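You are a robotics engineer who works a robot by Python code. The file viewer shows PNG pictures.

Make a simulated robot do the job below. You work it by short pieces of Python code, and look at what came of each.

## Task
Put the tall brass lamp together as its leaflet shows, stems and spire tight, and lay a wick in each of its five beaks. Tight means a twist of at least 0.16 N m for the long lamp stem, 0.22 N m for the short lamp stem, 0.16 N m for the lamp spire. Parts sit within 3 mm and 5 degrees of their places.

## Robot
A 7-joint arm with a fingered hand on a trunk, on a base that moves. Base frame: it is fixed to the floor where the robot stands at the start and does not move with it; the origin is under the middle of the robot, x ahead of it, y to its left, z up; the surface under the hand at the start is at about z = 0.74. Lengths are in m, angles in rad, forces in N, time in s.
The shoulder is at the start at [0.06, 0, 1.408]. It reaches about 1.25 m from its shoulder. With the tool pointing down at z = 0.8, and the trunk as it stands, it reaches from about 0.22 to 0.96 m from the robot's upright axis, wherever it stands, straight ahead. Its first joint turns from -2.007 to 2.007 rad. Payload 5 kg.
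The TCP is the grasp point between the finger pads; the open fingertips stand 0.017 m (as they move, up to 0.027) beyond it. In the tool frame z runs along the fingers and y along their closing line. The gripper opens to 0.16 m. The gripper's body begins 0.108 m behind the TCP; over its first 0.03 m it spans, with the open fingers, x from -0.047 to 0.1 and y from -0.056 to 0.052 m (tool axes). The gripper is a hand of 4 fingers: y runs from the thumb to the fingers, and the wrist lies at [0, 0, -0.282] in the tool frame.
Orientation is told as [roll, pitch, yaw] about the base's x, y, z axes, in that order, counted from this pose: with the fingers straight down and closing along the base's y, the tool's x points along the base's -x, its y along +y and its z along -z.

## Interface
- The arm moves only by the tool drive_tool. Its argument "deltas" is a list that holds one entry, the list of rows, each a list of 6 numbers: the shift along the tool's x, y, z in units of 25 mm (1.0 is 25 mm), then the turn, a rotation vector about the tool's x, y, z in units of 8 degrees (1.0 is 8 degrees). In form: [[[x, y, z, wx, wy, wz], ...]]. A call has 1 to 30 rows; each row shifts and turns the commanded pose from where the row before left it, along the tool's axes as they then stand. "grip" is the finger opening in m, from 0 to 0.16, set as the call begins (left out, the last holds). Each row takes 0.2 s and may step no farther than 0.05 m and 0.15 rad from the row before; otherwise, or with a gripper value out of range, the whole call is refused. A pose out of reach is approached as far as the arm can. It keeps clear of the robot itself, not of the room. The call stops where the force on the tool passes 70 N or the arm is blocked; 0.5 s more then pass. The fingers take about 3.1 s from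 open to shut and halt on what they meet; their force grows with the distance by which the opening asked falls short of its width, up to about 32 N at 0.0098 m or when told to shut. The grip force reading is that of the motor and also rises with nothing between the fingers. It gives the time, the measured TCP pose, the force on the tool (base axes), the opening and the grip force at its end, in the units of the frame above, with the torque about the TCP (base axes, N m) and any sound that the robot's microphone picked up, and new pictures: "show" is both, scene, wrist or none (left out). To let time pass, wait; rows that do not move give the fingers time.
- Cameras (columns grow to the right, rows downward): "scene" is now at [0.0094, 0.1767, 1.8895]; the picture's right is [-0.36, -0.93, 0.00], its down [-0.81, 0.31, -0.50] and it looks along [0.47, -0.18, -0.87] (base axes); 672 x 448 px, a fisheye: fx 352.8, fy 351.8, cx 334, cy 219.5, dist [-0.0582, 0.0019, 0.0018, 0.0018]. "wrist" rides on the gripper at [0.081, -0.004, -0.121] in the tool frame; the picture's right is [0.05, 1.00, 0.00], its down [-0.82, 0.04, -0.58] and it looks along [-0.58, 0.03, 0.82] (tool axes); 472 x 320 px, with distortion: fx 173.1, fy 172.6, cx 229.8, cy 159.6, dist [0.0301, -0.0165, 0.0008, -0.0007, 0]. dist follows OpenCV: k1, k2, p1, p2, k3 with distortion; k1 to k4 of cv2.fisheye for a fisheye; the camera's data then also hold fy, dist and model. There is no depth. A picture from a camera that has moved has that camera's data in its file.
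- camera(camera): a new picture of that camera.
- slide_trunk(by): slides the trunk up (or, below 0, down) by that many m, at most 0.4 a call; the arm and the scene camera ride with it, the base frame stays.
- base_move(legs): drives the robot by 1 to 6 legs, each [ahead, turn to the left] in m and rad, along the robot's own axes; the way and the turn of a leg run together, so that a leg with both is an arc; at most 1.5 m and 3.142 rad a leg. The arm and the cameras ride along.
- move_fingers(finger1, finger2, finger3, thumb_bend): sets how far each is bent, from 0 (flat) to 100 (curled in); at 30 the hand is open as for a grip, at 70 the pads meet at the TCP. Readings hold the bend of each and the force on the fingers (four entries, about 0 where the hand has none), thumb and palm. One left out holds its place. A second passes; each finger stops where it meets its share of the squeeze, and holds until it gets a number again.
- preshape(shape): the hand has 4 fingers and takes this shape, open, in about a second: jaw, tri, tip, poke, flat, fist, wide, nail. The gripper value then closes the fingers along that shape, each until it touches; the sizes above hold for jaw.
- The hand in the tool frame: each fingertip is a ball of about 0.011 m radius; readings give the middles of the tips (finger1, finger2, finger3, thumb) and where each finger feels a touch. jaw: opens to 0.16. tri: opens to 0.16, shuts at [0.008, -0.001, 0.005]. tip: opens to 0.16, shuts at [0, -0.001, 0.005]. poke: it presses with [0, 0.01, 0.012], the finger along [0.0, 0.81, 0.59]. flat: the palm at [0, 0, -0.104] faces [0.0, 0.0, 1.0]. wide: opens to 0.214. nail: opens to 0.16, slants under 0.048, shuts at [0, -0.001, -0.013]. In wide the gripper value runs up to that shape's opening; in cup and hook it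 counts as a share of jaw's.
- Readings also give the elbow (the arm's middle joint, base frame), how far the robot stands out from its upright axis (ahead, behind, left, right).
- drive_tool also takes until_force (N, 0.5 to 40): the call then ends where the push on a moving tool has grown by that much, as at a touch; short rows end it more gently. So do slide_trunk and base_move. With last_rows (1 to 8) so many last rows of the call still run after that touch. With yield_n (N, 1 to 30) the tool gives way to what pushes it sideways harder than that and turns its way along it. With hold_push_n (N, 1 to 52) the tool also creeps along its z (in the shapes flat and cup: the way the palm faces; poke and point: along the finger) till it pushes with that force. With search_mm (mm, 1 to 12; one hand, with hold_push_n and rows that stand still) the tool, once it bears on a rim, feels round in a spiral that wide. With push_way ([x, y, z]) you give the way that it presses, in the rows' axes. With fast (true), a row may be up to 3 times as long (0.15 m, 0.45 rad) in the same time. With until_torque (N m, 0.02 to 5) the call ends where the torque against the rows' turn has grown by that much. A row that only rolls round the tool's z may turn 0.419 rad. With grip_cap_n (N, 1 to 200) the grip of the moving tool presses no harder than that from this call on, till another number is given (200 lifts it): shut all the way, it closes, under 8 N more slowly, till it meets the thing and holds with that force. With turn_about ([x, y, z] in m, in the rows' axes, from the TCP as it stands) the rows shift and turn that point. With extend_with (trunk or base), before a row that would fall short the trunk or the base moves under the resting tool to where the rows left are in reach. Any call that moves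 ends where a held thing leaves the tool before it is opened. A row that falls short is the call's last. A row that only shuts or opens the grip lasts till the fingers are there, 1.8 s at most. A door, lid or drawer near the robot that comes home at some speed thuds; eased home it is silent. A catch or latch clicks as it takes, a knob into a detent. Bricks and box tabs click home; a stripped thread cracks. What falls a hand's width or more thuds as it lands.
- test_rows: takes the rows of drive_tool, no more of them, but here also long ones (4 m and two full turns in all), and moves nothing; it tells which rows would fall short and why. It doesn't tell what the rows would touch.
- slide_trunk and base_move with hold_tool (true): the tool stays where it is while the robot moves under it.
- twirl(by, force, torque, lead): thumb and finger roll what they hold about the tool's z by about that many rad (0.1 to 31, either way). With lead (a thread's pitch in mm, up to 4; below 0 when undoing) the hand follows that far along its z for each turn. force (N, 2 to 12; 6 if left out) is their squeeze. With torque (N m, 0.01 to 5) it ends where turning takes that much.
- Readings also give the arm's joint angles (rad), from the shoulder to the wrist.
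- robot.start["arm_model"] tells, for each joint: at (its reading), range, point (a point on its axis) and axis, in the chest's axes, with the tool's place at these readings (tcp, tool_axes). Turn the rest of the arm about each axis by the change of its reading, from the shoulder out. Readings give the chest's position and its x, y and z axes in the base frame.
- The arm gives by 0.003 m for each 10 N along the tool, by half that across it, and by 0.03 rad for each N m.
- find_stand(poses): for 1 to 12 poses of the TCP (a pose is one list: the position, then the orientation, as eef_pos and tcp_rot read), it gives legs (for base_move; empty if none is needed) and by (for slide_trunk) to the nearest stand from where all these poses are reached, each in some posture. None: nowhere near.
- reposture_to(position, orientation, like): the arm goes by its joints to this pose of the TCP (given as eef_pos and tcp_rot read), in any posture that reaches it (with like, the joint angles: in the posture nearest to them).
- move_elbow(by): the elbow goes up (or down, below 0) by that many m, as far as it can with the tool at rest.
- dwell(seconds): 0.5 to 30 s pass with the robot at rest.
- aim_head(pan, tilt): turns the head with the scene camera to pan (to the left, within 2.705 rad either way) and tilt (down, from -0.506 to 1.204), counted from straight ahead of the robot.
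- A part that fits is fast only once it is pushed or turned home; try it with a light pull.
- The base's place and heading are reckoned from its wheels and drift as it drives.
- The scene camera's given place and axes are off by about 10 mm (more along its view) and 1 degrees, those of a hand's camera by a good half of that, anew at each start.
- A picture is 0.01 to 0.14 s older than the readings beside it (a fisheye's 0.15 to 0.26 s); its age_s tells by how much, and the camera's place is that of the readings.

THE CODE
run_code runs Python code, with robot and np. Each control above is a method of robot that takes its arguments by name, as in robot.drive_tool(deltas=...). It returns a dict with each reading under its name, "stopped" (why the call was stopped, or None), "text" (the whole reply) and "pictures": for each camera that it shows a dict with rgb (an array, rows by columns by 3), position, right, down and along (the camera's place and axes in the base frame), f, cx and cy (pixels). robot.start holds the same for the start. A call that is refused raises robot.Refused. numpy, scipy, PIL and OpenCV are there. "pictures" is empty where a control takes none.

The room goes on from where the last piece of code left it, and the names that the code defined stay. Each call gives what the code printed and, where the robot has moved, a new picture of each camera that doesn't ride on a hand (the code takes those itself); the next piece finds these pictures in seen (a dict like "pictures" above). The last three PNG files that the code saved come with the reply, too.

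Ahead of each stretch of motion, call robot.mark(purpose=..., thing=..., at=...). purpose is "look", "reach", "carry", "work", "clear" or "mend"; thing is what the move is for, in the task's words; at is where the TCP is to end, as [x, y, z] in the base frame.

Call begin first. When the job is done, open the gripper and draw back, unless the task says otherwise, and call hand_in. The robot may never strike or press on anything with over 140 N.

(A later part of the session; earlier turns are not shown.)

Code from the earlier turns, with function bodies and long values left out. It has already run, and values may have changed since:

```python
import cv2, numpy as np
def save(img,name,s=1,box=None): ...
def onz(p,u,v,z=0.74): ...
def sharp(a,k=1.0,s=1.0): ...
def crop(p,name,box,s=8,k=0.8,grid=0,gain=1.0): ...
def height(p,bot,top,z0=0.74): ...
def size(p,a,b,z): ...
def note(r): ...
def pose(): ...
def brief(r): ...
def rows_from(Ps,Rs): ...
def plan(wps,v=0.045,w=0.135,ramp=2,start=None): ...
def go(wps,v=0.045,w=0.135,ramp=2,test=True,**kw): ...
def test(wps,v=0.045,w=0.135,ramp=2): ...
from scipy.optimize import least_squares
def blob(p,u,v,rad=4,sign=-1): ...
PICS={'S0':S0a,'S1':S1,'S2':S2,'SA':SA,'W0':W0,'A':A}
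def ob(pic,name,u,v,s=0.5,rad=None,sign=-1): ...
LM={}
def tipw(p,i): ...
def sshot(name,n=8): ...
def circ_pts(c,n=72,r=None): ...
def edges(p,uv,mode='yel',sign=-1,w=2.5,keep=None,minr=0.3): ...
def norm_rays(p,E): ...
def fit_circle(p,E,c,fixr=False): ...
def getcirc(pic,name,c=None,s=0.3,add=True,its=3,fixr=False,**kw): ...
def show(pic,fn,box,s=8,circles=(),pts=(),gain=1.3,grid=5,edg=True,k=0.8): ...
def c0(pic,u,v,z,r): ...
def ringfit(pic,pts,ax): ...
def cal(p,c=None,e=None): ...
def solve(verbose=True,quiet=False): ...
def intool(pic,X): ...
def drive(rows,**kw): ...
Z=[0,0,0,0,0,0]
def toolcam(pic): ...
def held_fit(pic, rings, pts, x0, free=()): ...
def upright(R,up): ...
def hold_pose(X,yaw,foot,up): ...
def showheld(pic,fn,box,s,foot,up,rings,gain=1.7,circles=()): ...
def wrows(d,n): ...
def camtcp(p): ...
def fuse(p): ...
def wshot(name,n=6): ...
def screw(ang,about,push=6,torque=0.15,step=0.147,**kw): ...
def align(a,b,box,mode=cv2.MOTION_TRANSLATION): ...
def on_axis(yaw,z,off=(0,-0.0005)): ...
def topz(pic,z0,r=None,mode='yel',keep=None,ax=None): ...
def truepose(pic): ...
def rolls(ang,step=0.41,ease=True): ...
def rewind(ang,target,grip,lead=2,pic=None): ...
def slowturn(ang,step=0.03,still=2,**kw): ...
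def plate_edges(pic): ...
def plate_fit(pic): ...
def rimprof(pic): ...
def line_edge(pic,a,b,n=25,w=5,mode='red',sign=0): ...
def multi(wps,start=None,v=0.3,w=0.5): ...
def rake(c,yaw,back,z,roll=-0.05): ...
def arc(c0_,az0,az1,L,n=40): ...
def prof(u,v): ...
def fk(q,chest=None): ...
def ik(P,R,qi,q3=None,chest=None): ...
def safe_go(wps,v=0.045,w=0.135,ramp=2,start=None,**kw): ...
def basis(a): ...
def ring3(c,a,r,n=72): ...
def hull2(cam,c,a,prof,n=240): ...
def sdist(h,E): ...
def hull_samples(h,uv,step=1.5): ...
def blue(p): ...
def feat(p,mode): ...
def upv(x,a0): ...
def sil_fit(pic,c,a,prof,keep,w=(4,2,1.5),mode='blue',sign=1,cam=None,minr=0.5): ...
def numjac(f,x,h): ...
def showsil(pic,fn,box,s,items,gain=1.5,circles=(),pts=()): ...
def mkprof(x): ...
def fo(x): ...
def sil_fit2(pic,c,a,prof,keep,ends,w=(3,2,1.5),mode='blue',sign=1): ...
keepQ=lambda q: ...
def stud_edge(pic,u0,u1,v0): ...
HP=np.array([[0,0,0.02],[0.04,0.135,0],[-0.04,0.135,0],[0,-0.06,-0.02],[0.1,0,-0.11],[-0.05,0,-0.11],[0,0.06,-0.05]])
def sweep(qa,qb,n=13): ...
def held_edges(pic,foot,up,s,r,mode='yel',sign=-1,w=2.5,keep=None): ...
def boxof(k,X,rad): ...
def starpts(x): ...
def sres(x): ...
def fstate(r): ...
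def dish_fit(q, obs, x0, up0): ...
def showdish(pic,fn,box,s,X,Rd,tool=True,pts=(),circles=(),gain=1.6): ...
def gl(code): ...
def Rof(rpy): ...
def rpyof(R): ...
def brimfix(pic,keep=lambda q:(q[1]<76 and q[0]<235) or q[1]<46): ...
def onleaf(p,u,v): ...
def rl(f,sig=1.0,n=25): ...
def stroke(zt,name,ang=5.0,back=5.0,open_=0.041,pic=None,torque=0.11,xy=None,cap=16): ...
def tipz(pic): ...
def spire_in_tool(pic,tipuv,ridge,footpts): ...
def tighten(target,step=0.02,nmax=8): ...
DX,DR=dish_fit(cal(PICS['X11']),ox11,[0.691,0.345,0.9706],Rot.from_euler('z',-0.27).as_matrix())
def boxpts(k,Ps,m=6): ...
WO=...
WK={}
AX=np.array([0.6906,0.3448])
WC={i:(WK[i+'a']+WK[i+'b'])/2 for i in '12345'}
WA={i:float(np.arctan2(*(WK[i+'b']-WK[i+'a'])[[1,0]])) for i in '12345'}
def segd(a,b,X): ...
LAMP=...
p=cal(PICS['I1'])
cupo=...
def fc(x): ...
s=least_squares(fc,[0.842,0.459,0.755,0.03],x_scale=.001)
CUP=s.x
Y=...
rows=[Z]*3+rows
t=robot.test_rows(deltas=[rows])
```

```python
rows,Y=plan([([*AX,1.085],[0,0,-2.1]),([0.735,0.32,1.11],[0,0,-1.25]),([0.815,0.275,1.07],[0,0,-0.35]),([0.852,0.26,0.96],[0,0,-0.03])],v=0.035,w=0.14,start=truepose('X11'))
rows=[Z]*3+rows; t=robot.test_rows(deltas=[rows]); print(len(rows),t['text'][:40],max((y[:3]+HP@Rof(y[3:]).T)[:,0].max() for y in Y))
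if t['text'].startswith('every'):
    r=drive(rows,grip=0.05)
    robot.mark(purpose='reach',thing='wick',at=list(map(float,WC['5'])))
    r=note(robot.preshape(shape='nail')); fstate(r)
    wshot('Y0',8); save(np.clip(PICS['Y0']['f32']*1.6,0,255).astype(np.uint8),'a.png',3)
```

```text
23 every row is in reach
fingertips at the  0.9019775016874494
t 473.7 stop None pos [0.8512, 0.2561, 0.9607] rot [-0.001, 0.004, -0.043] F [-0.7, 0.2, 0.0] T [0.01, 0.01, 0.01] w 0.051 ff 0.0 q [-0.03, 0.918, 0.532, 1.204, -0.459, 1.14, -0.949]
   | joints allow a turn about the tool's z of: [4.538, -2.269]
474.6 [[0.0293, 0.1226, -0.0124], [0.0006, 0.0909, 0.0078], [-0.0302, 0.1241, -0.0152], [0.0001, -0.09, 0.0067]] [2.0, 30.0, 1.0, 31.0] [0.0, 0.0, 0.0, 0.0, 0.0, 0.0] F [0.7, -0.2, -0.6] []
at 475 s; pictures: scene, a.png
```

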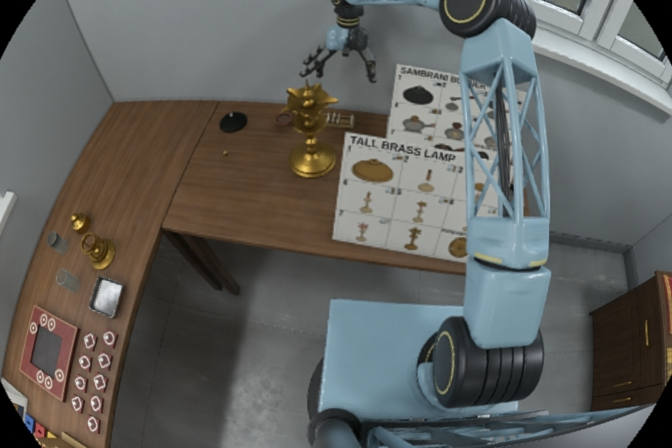

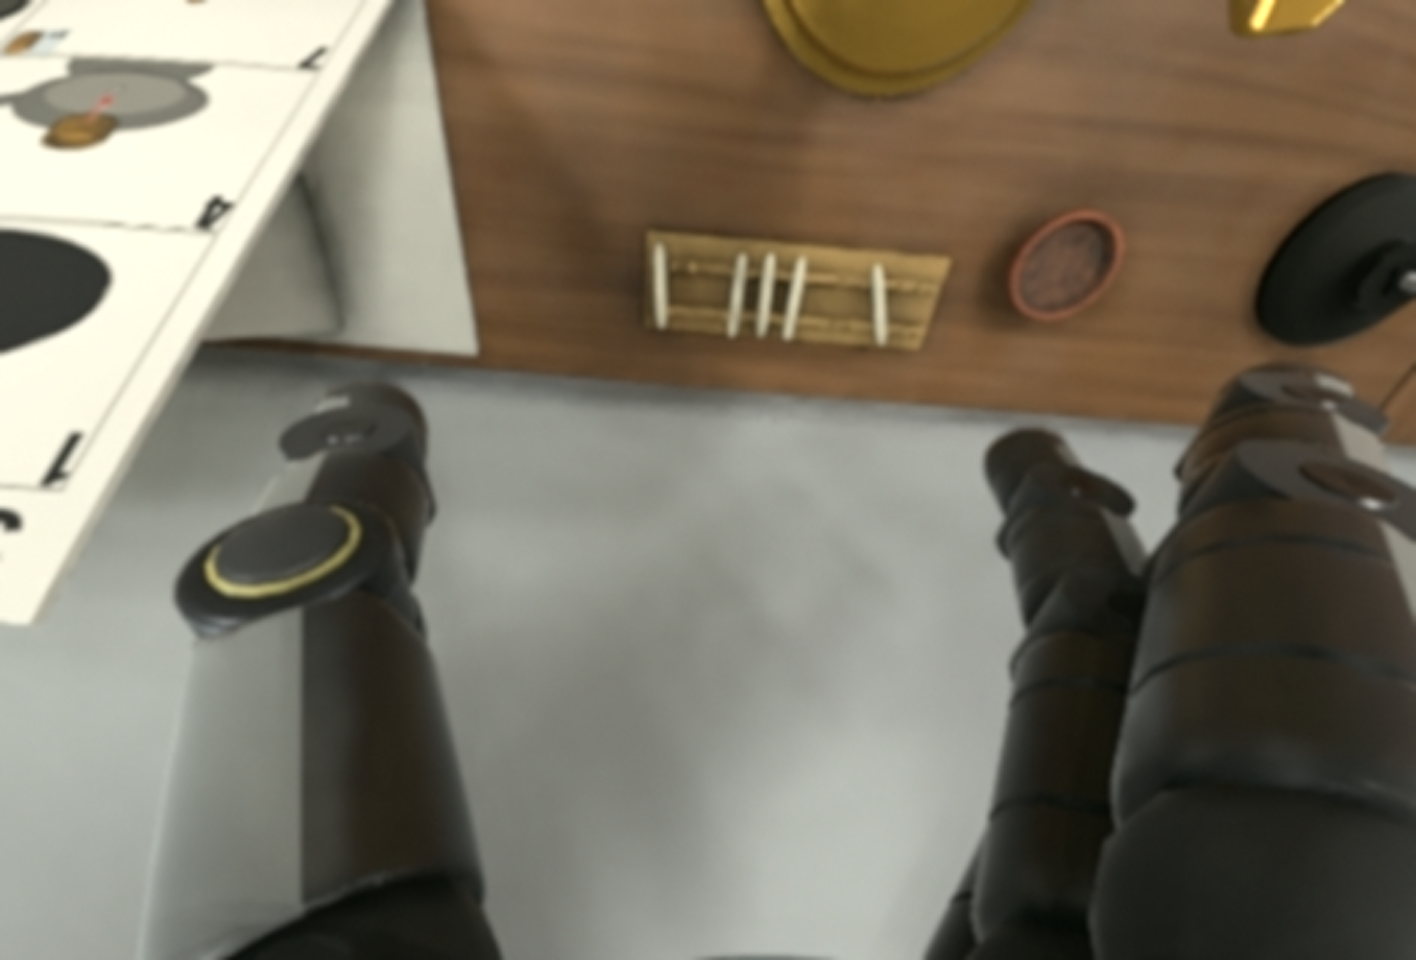

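```python
r=safe_go([([0.858,0.243,0.87],[0,0,-0.02]),([*WC['5'][:2],0.795],[0,0,WA['5']])],v=0.014,start=truepose('Y0'),grip=0.017,grip_cap_n=5); fstate(r)
wshot('Y1',10); sshot('SY1',10)
show('Y1','a.png',(120,70,360,230),s=6,gain=2.2,grid=10,edg=False,pts=[WK[k] for k in WK],k=1.0)
show('SY1','b.png',(310,60,380,135),s=13,gain=1.5,grid=5,edg=False,k=1.0)
```

```text
t 477.9 stop None pos [0.8621, 0.2324, 0.7939] rot [-0.002, 0.0, -0.018] F [-0.6, -0.7, 0.2] T [0.02, -0.01, 0.01] w 0.0187 ff 2.9 q [-0.023, 1.103, 0.483, 1.223, -0.539, 0.941, -0.958]
   | joints allow a turn about the tool's z of: [4.712, -2.269]
477.9 [[0.0302, 0.1212, -0.0107], [0.0004, 0.0175, -0.0118], [-0.031, 0.1228, -0.0123], [0.0003, -0.0245, -0.0162]] [4.0, 72.0, 3.0, 55.0] [0.0, 0.0, 0.1, 0.0, 0.0, 0.0] F [-0.6, -0.7, 0.2] []
at 478 s; pictures: scene, a.png, b.png
```

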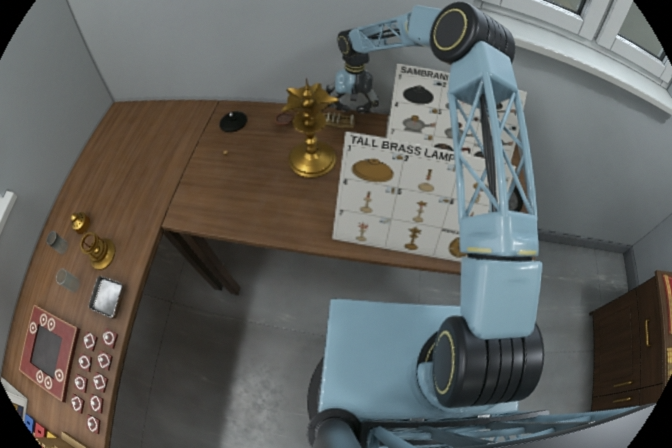

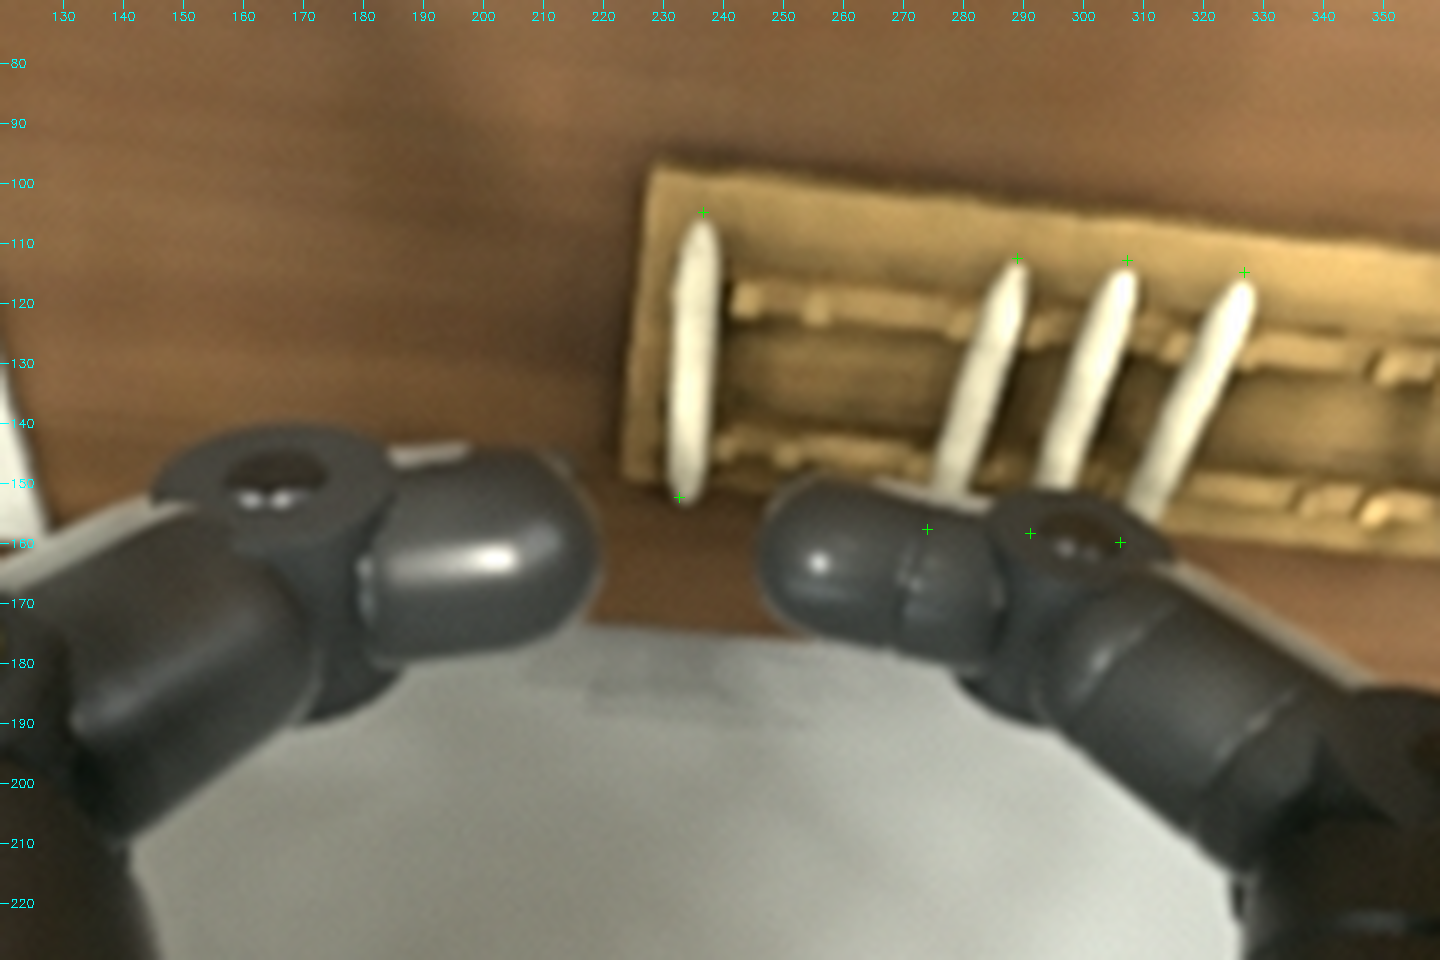

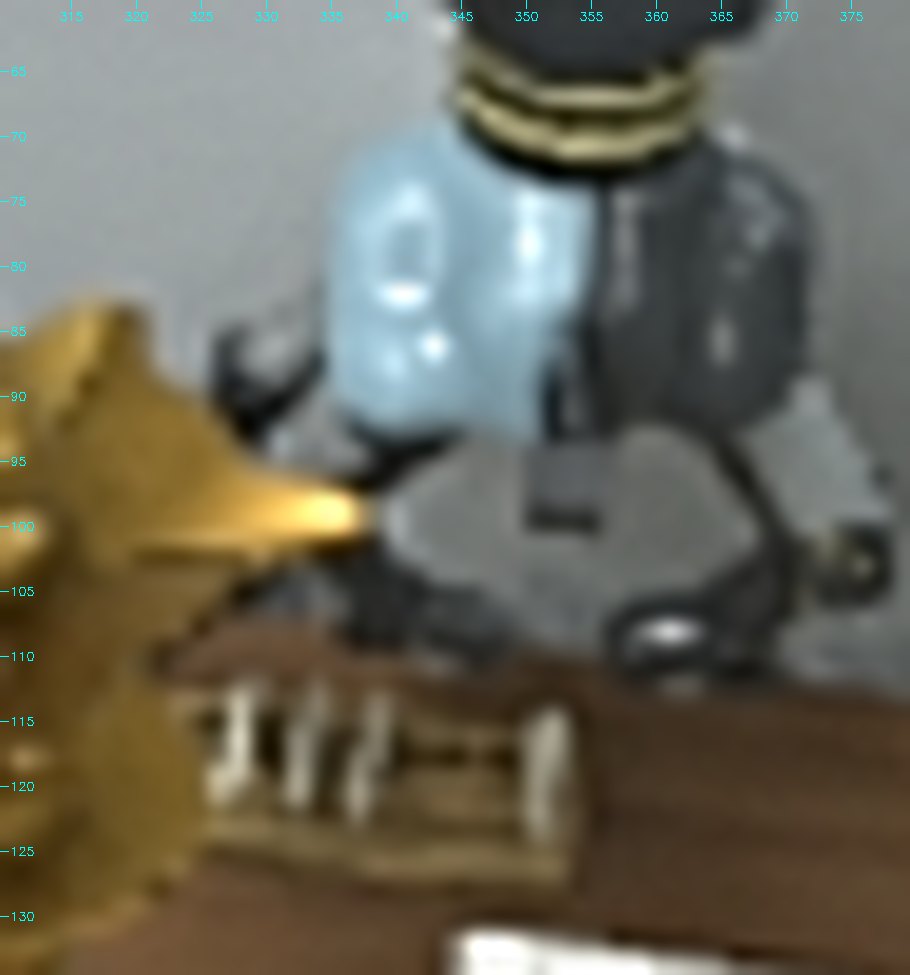

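```python
for k,(u,v) in {'5a':(236.3,106),'5b':(233.7,153.7),'4a':(289,113),'3a':(307.3,114),'2a':(326.5,116)}.items(): WO.setdefault('Y1',{})[k]=(u,v)
p=cal(PICS['Y1']); 
for k,(u,v) in WO['Y1'].items(): print(k,onz(p,u,v,0.7579),WK[k])
print('rails',[onz(p,u,v,0.7545).round(4) for u,v in((265,118),(265,123.3),(262,143),(262,148))],'pegs',[onz(p,u,v,0.758).round(4) for u,v in((243.7,119.5),(255.7,121),(240.5,143.5),(250.5,145))])
r=note(robot.preshape(shape='tip')); fstate(r)
R5=Rof([0.12,0,WA['5']]); 
r=safe_go([([*(WC['5'][:2]+[0,-0.001]),0.783],[0.12,0,WA['5']])],v=0.003,w=0.015,start=truepose('Y1'),grip=0.016); fstate(r)
wshot('Y2',10); show('Y2','a.png',(120,70,360,230),s=6,gain=2.2,grid=10,edg=False,pts=[WK[k] for k in WK],k=1.0)
```

```text
5a [0.8364 0.2325 0.7579] [0.8352 0.2328 0.7583]
5b [0.8867 0.2332 0.7579] [0.8856 0.232  0.7571]
4a [0.8405 0.2804 0.7579] [0.84   0.2803 0.7579]
3a [0.8407 0.297  0.7579] [0.8393 0.2962 0.7589]
2a [0.8417 0.3147 0.7579] [0.8406 0.3147 0.7578]
rails [array([0.8474, 0.2604, 0.7545]), array([0.8527, 0.2612, 0.7545]), array([0.8743, 0.2616, 0.7545]), array([0.8803, 0.2626, 0.7545])] pegs [array([0.8485, 0.2402, 0.758 ]), array([0.8494, 0.2515, 0.758 ]), array([0.874 , 0.2393, 0.758 ]), array([0.8753, 0.2496, 0.758 ])]
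478.8 [[0.031, 0.1248, -0.0148], [0.0002, 0.0848, 0.008], [-0.0299, 0.1214, -0.0115], [-0.0005, -0.0896, 0.0049]] [1.0, 33.0, 3.0, 32.0] [0.1, 0.1, 0.1, 0.1, 0.0, 0.0] F [-0.6, 0.3, -0.1] []
t 481.3 stop None pos [0.8602, 0.2307, 0.7834] rot [0.119, -0.001, -0.017] F [1.2, -0.2, 0.2] T [0.0, 0.04, 0.01] w 0.0287 ff 0.2 q [0.058, 1.117, 0.545, 1.269, -0.497, 0.859, -1.023]
   | joints allow a turn about the tool's z of: [4.887, -2.269]
481.3 [[0.031, 0.1248, -0.0148], [0.0005, 0.0196, 0.0064], [-0.0299, 0.1232, -0.013], [-0.0004, -0.0322, 0.0042]] [1.0, 65.0, 2.0, 61.0] [0.1, 0.0, 0.0, 0.0, 0.0, 0.1] F [1.2, -0.2, 0.2] []
at 482 s; pictures: scene, a.png
```

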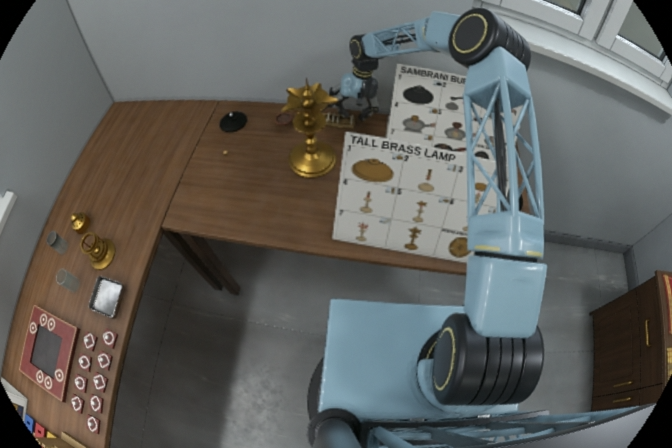

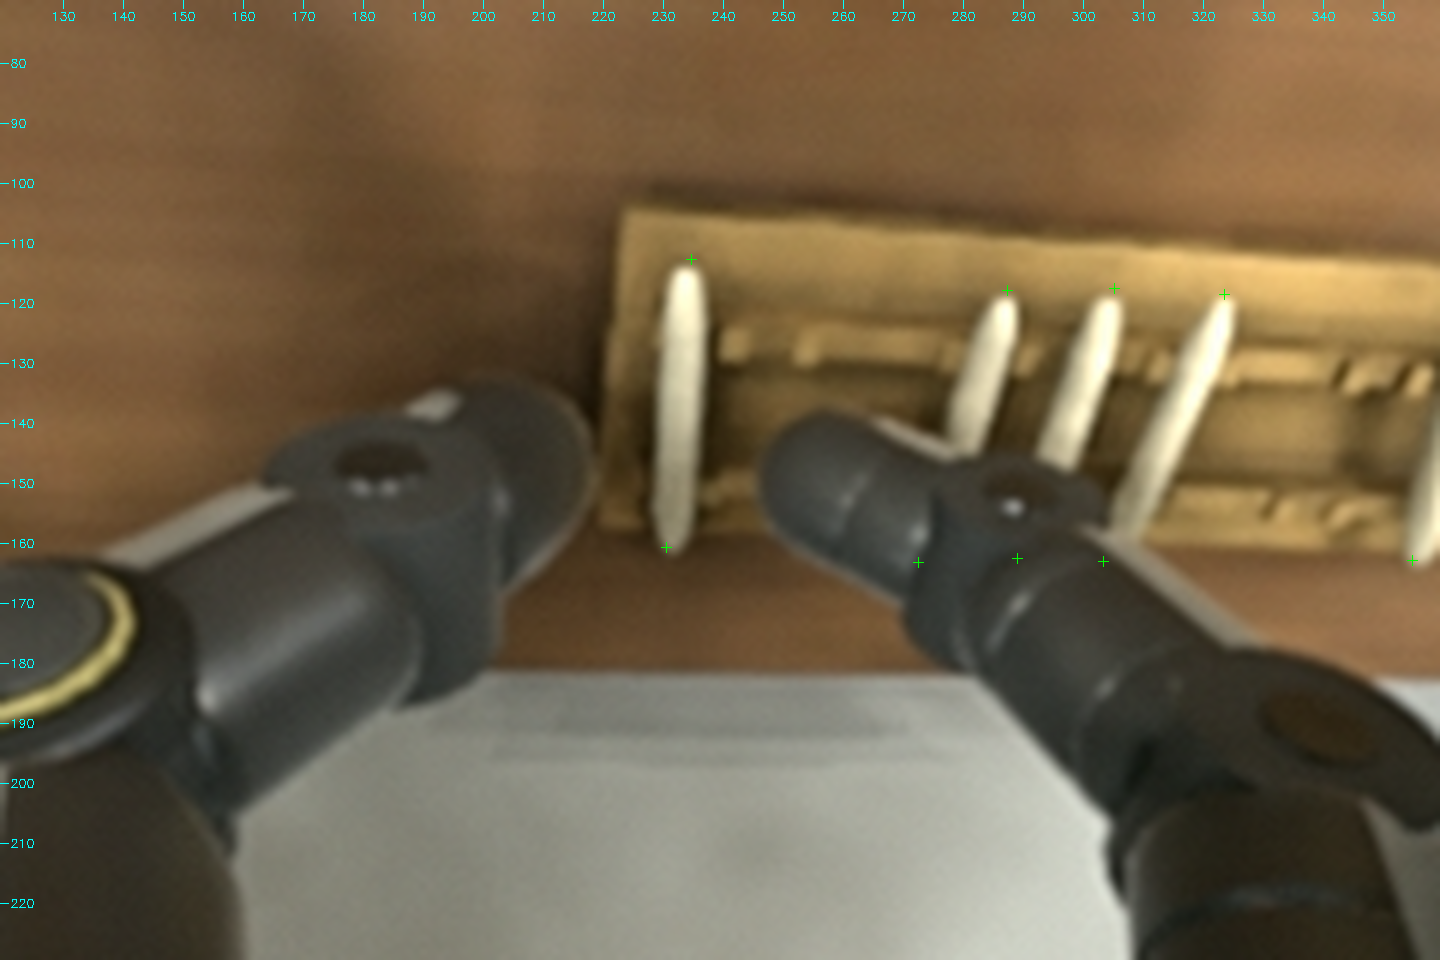

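```python
p=cal(PICS['Y2']); a=onz(p,233.7,113.7,0.7579); b=onz(p,231.5,161.7,0.7579); print(a,b,[onz(p,u,v,0.7545).round(4) for u,v in((262,124),(262,129.5),(240,149),(240,154))])
P,R=truepose('Y2'); c=(a+b)/2; az=np.arctan2(*(b-a)[[1,0]]); print(P,c,az)
Rt=Rof([0.12,0,az]); tg=np.r_[c[0]+0.0005,c[1],0.7579]-Rt@np.array([0,-0.0007,0.0055]); print(tg)
Ps=[P,np.r_[tg[:2],0.777],np.r_[tg[:2],0.772]]+[np.r_[tg[:2],z] for z in(0.768,0.766,0.7648,0.7638,0.763,0.7622)]
r=drive(rows_from(Ps,[R]+[Rt]*(len(Ps)-1)),until_force=1.5); fstate(r)
wshot('Y3',10); print(truepose('Y3')[0]); show('Y3','a.png',(170,100,310,200),s=10,gain=2.2,grid=10,edg=False,k=1.0)
```

```text
[0.8363 0.2321 0.7579] [0.8864 0.2329 0.7579] [array([0.8472, 0.2593, 0.7545]), array([0.8526, 0.2602, 0.7545]), array([0.8736, 0.2411, 0.7545]), array([0.8795, 0.2416, 0.7545])]
[0.8588 0.2312 0.7829] [0.8614 0.2325 0.7579] 0.015366523649417568
[0.8619 0.2326 0.7634]
t 483.8 stop stopped in row 8: the force on the tool changed by as much as was asked; the commanded pose now lies on the row's line, as far along as the tool got pos [0.8639, 0.2336, 0.7643] rot [0.119, -0.002, 0.016] F [0.2, 0.1, 2.2] T [0.02, 0.01, 0.03] w 0.0156 ff 0.0 q [0.052, 1.15, 0.545, 1.241, -0.506, 0.855, -1.056]
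   | touch: [-, [0.0, 0.0154, 0.0184], -, -]
   | joints allow a turn about the tool's z of: [4.887, -2.269]
   | stopped in row 8: the force on the tool changed by as much as was asked; the commanded pose now lies on the row's line, as far along as the tool got
483.8 [[0.031, 0.1248, -0.0148], [-0.0006, 0.0184, 0.0061], [-0.0299, 0.1232, -0.013], [-0.0001, -0.0213, 0.0037]] [1.0, 66.0, 2.0, 66.0] [0.0, 2.1, 0.0, 0.0, 0.1, 0.0] F [0.2, 0.1, 2.2] ['touch: [-, [0.0, 0.0154, 0.0184], -, -]']
[0.8639 0.2335 0.7646]
at 484 s; pictures: scene, a.png
```

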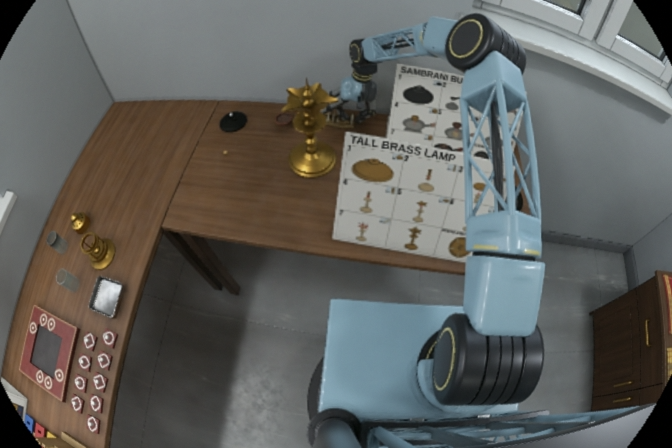

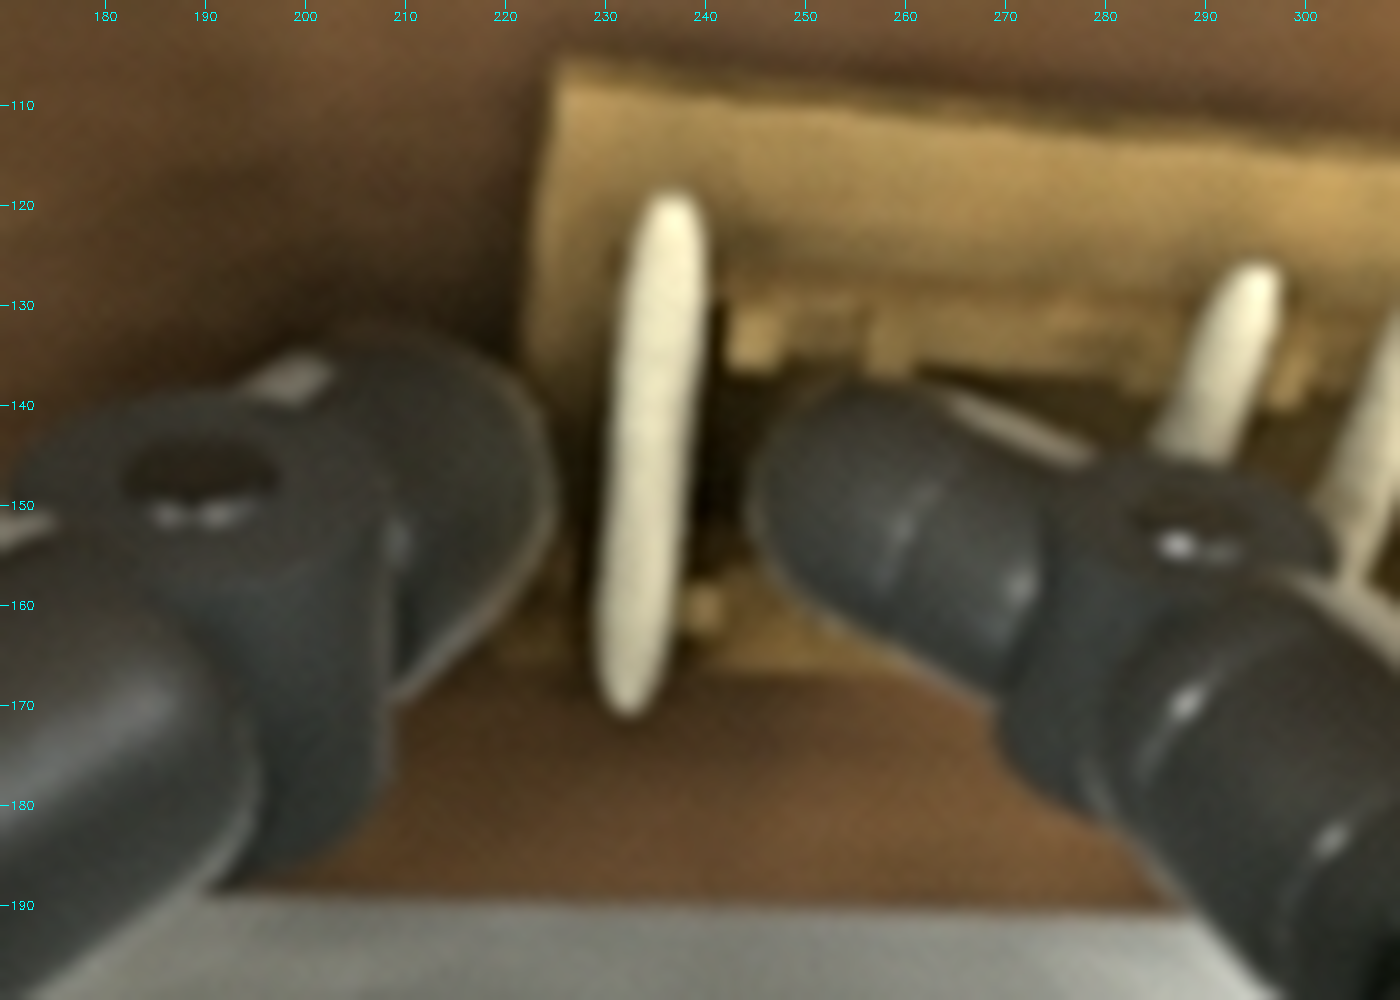

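```python
wshot('Y4'); sshot('SY4')
crop(PICS['Y4'],'a.png',(0,0,472,320),s=3,gain=1.3,grid=20)
crop(PICS['SY4'],'b.png',(0,0,672,448),s=2,gain=1.2,grid=40)
crop(PICS['Y4'],'c.png',(160,90,320,220),s=8,gain=1.3,grid=10)
print(WC,WA,WK, DX, DR)
```

```text
{'1': array([0.8685, 0.3647, 0.7578]), '2': array([0.8657, 0.3128, 0.7578]), '3': array([0.8644, 0.2954, 0.7584]), '4': array([0.8648, 0.2783, 0.7579]), '5': array([0.8604, 0.2324, 0.7577])} {'1': 0.26914128696248746, '2': -0.07535309924566128, '3': -0.033180769947732044, '4': -0.07654735102939336, '5': -0.016628683968968574} {'1a': array([0.8449, 0.3582, 0.7572]), '1b': array([0.8921, 0.3712, 0.7585]), '2a': array([0.8406, 0.3147, 0.7578]), '2b': array([0.8907, 0.311 , 0.7578]), '3a': array([0.8393, 0.2962, 0.7589]), '3b': array([0.8895, 0.2945, 0.7579]), '4a': array([0.84  , 0.2803, 0.7579]), '4b': array([0.8897, 0.2764, 0.7578]), '5a': array([0.8352, 0.2328, 0.7583]), '5b': array([0.8856, 0.232 , 0.7571])} [0.6906 0.3451 0.972 ] [[ 0.9632  0.2688  0.0028]
 [-0.2688  0.9631  0.0158]
 [ 0.0016 -0.016   0.9999]]
at 484 s; pictures: a.png, b.png, c.png
```

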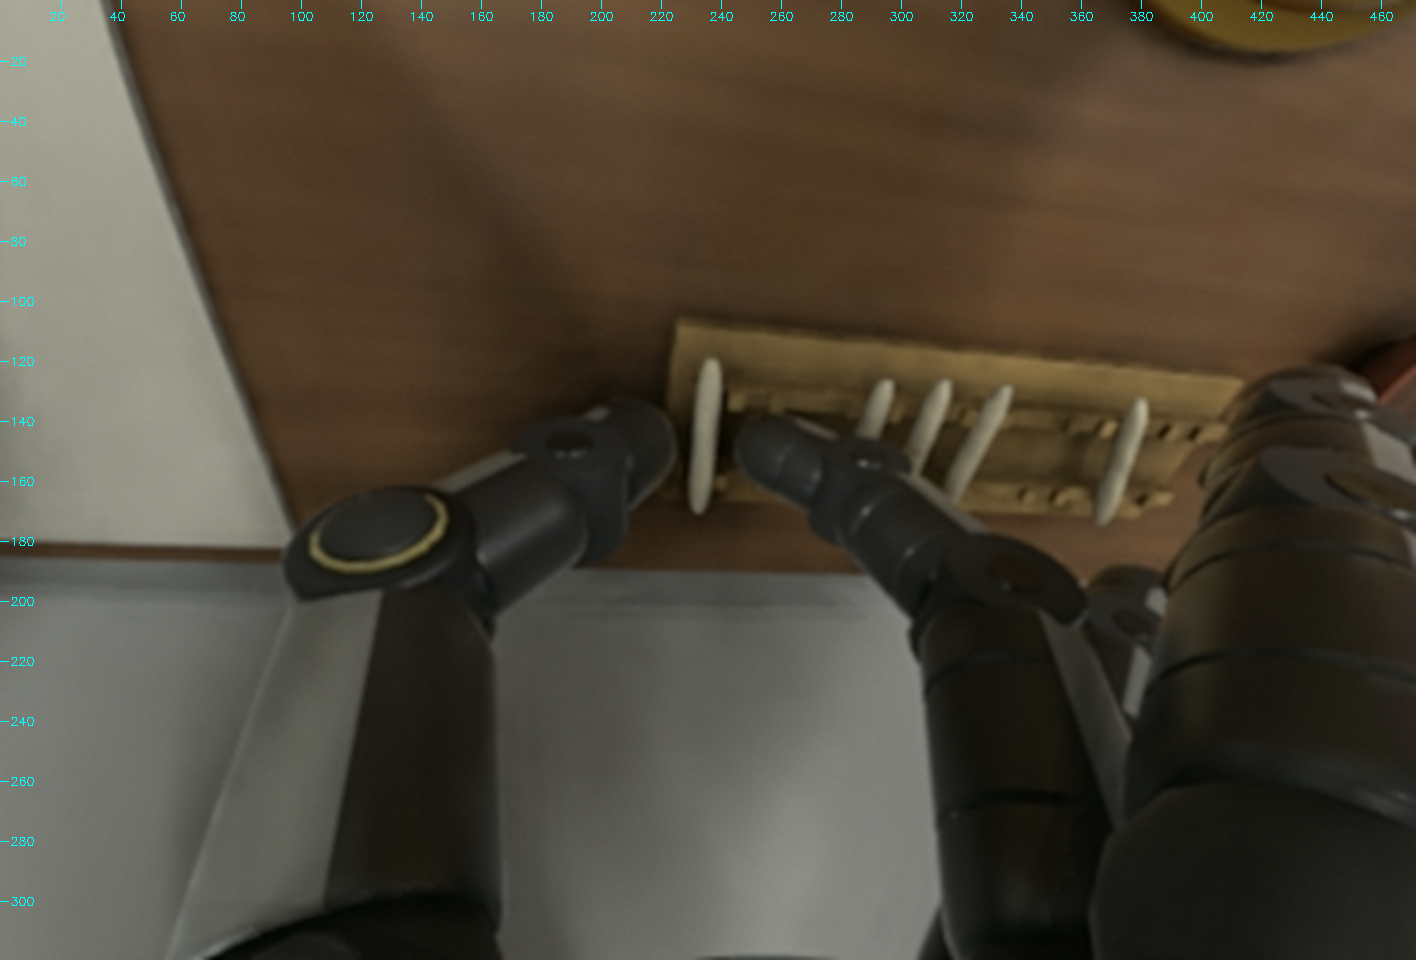

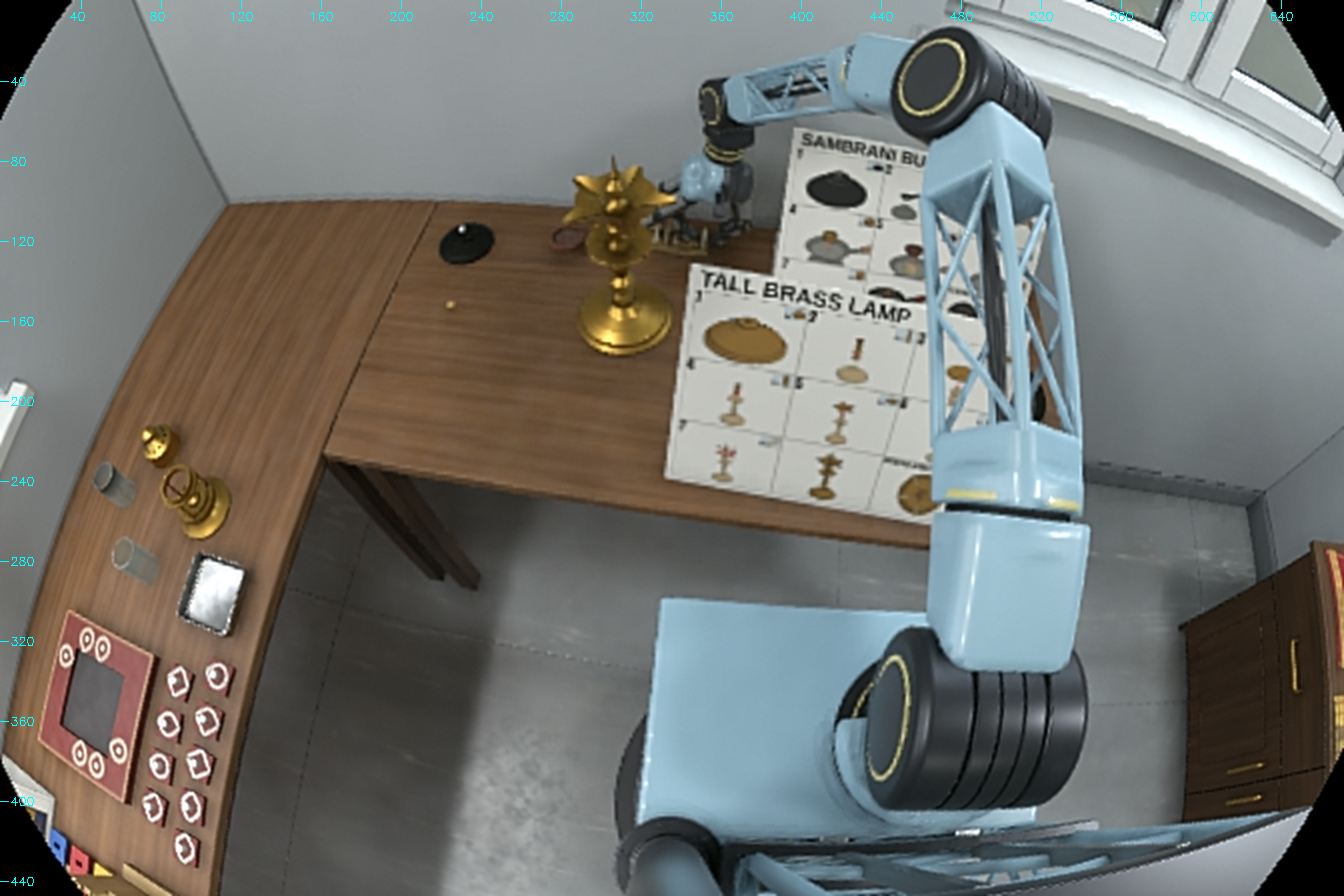

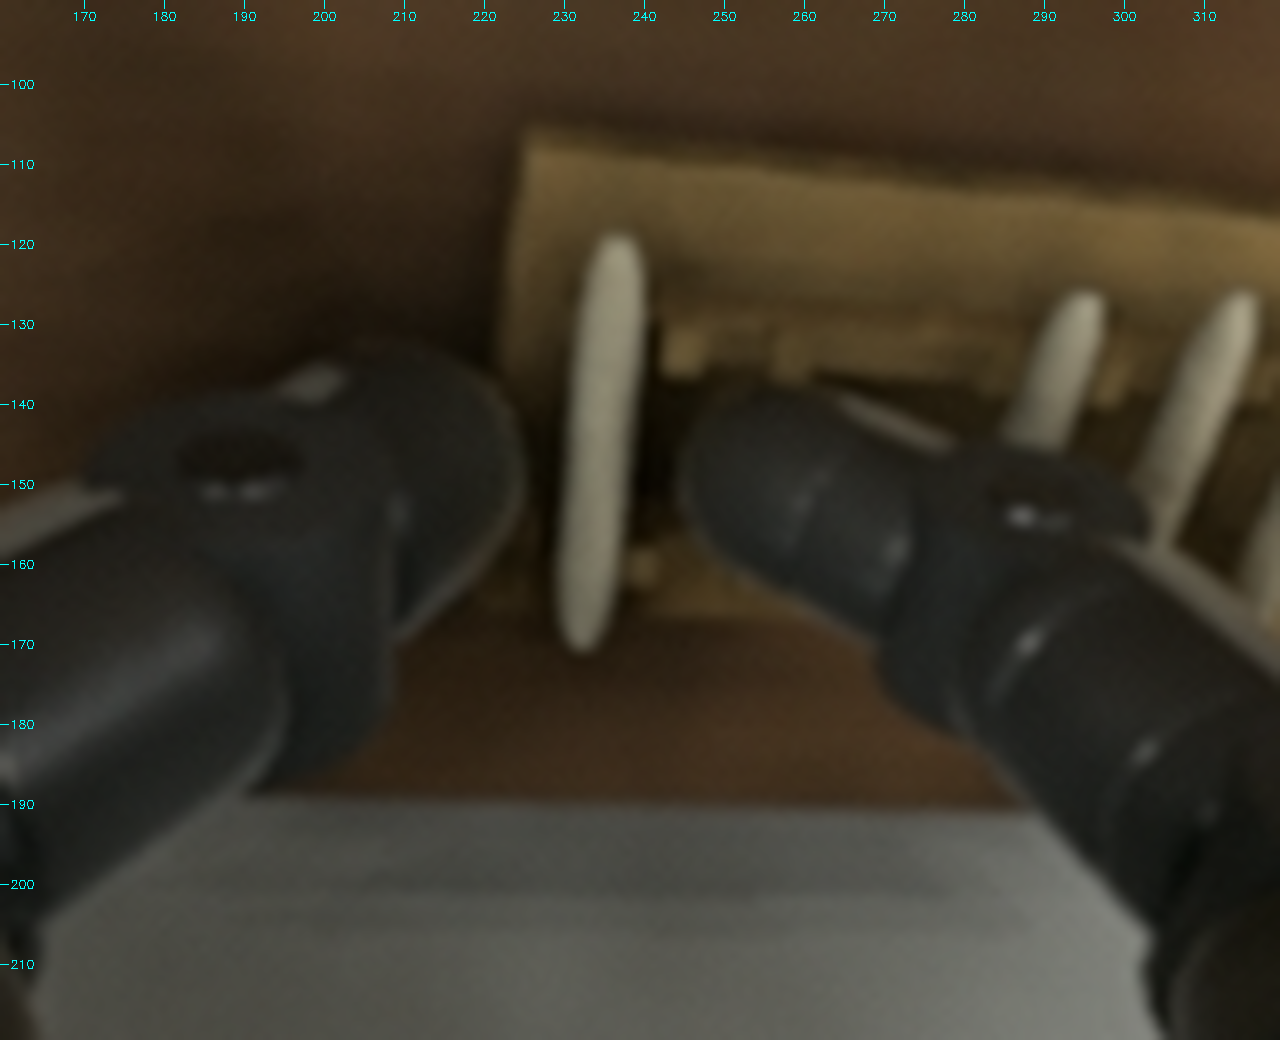

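```python
robot.mark(purpose="reach",thing="wick",at=[0.863,0.2335,0.765])
rows=wrows([-0.001,0,0.0004],1)+[[0]*6]*8
r=drive(rows,grip=0.002,grip_cap_n=3); fstate(r)
wshot('Y5'); crop(PICS['Y5'],'c.png',(160,90,320,220),s=8,gain=1.3,grid=10)
```

```text
t 485.7 stop None pos [0.862, 0.2331, 0.7657] rot [0.119, -0.002, 0.014] F [0.0, 1.1, 3.5] T [0.05, -0.04, -0.03] w 0.003 ff 3.0 q [0.052, 1.148, 0.545, 1.244, -0.506, 0.855, -1.056]
   | mean force: [-0.19, 0.7, 2.76]
   | touch: [-, [-0.0006, 0.0057, 0.0118], -, [-0.0001, -0.0045, 0.0061]]
   | joints allow a turn about the tool's z of: [4.887, -2.269]
485.7 [[0.0293, 0.1117, -0.0037], [-0.0006, 0.0113, 0.007], [-0.0296, 0.112, -0.005], [0.0003, -0.0135, 0.0044]] [11.0, 70.0, 13.0, 69.0] [0.1, 5.1, 0.0, 0.1, 2.8, 0.1] F [0.0, 1.1, 3.5] ['mean force: [-0.19, 0.7, 2.76]', 'touch: [-, [-0.0006, 0.0057, 0.0118], -, [-0.0001, -0.0045, 0.0061]]']
at 486 s; pictures: scene, c.png
```

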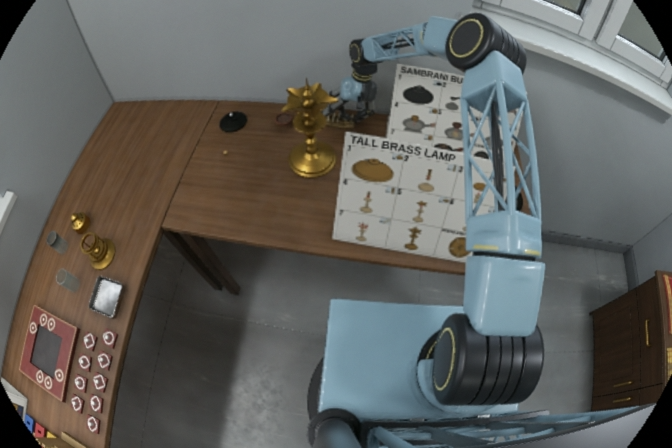

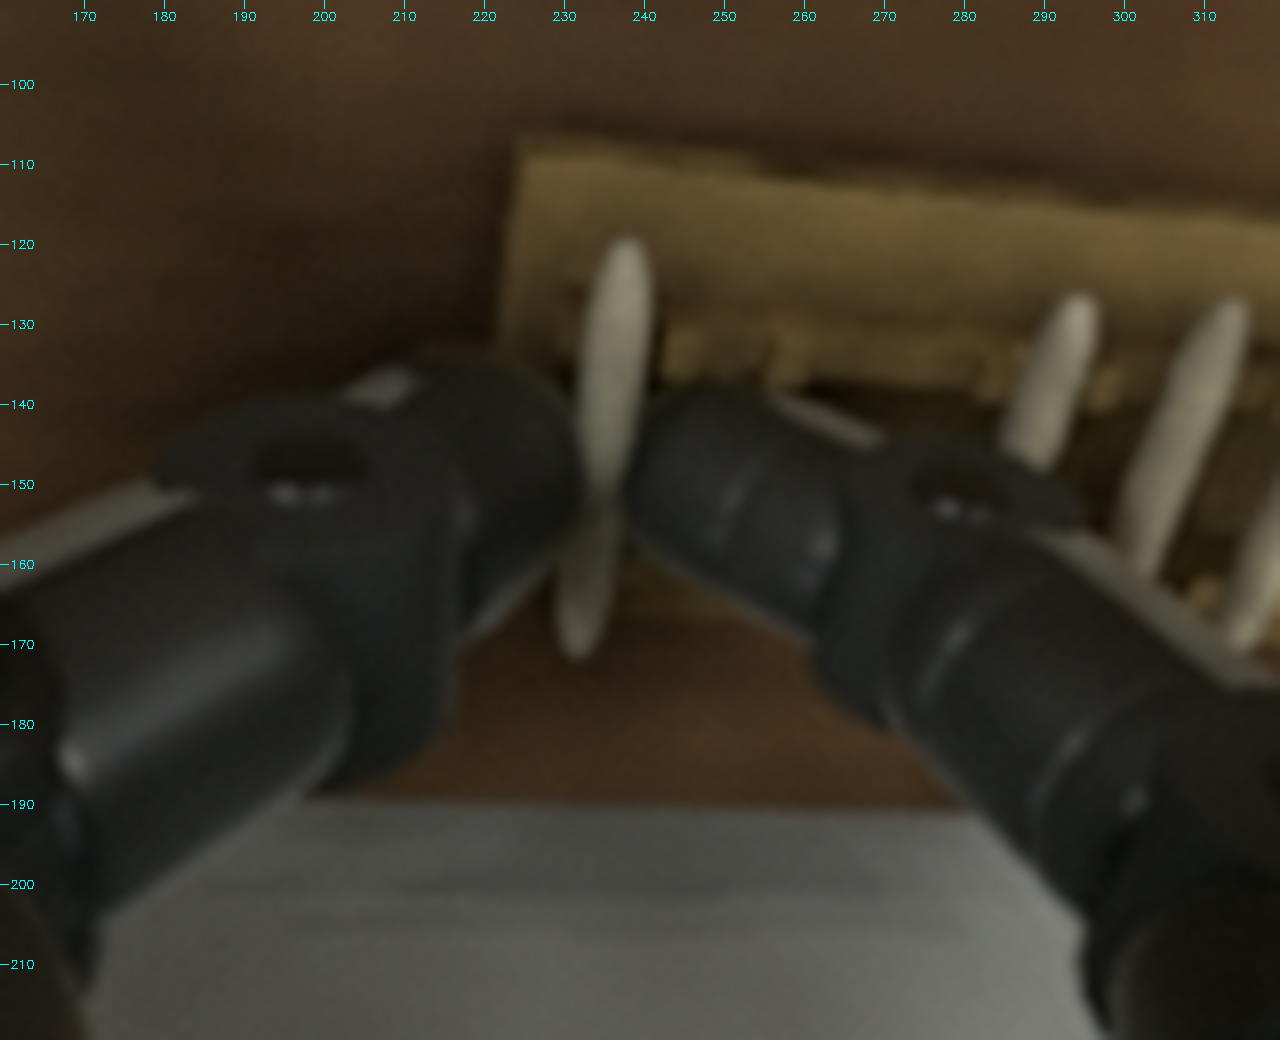

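```python
robot.mark(purpose="carry",thing="wick",at=[0.862,0.233,0.80])
rows=wrows([0,0,0.008],2)+wrows([0,0,0.024],3)
r=drive(rows); fstate(r)
wshot('Y6'); crop(PICS['Y6'],'c.png',(160,90,320,220),s=8,gain=1.3,grid=10)
```

```text
t 487.3 stop None pos [0.8607, 0.231, 0.7963] rot [0.119, -0.002, 0.014] F [-0.5, 0.0, -0.5] T [-0.04, -0.02, -0.01] w 0.0026 ff 3.0 q [0.061, 1.105, 0.555, 1.258, -0.492, 0.883, -1.058]
   | touch: [-, [-0.0007, 0.0029, 0.0063], -, [0.0001, -0.0026, 0.0058]]
   | joints allow a turn about the tool's z of: [4.887, -2.269]
487.3 [[0.03, 0.1142, -0.0061], [0.0012, 0.0106, 0.0071], [-0.0298, 0.1099, -0.0051], [0.0003, -0.0135, 0.0044]] [10.0, 69.0, 15.0, 69.0] [0.0, 2.5, 0.0, 0.0, 2.3, 0.1] F [-0.5, 0.0, -0.5] ['touch: [-, [-0.0007, 0.0029, 0.0063], -, [0.0001, -0.0026, 0.0058]]']
at 487 s; pictures: scene, c.png
```

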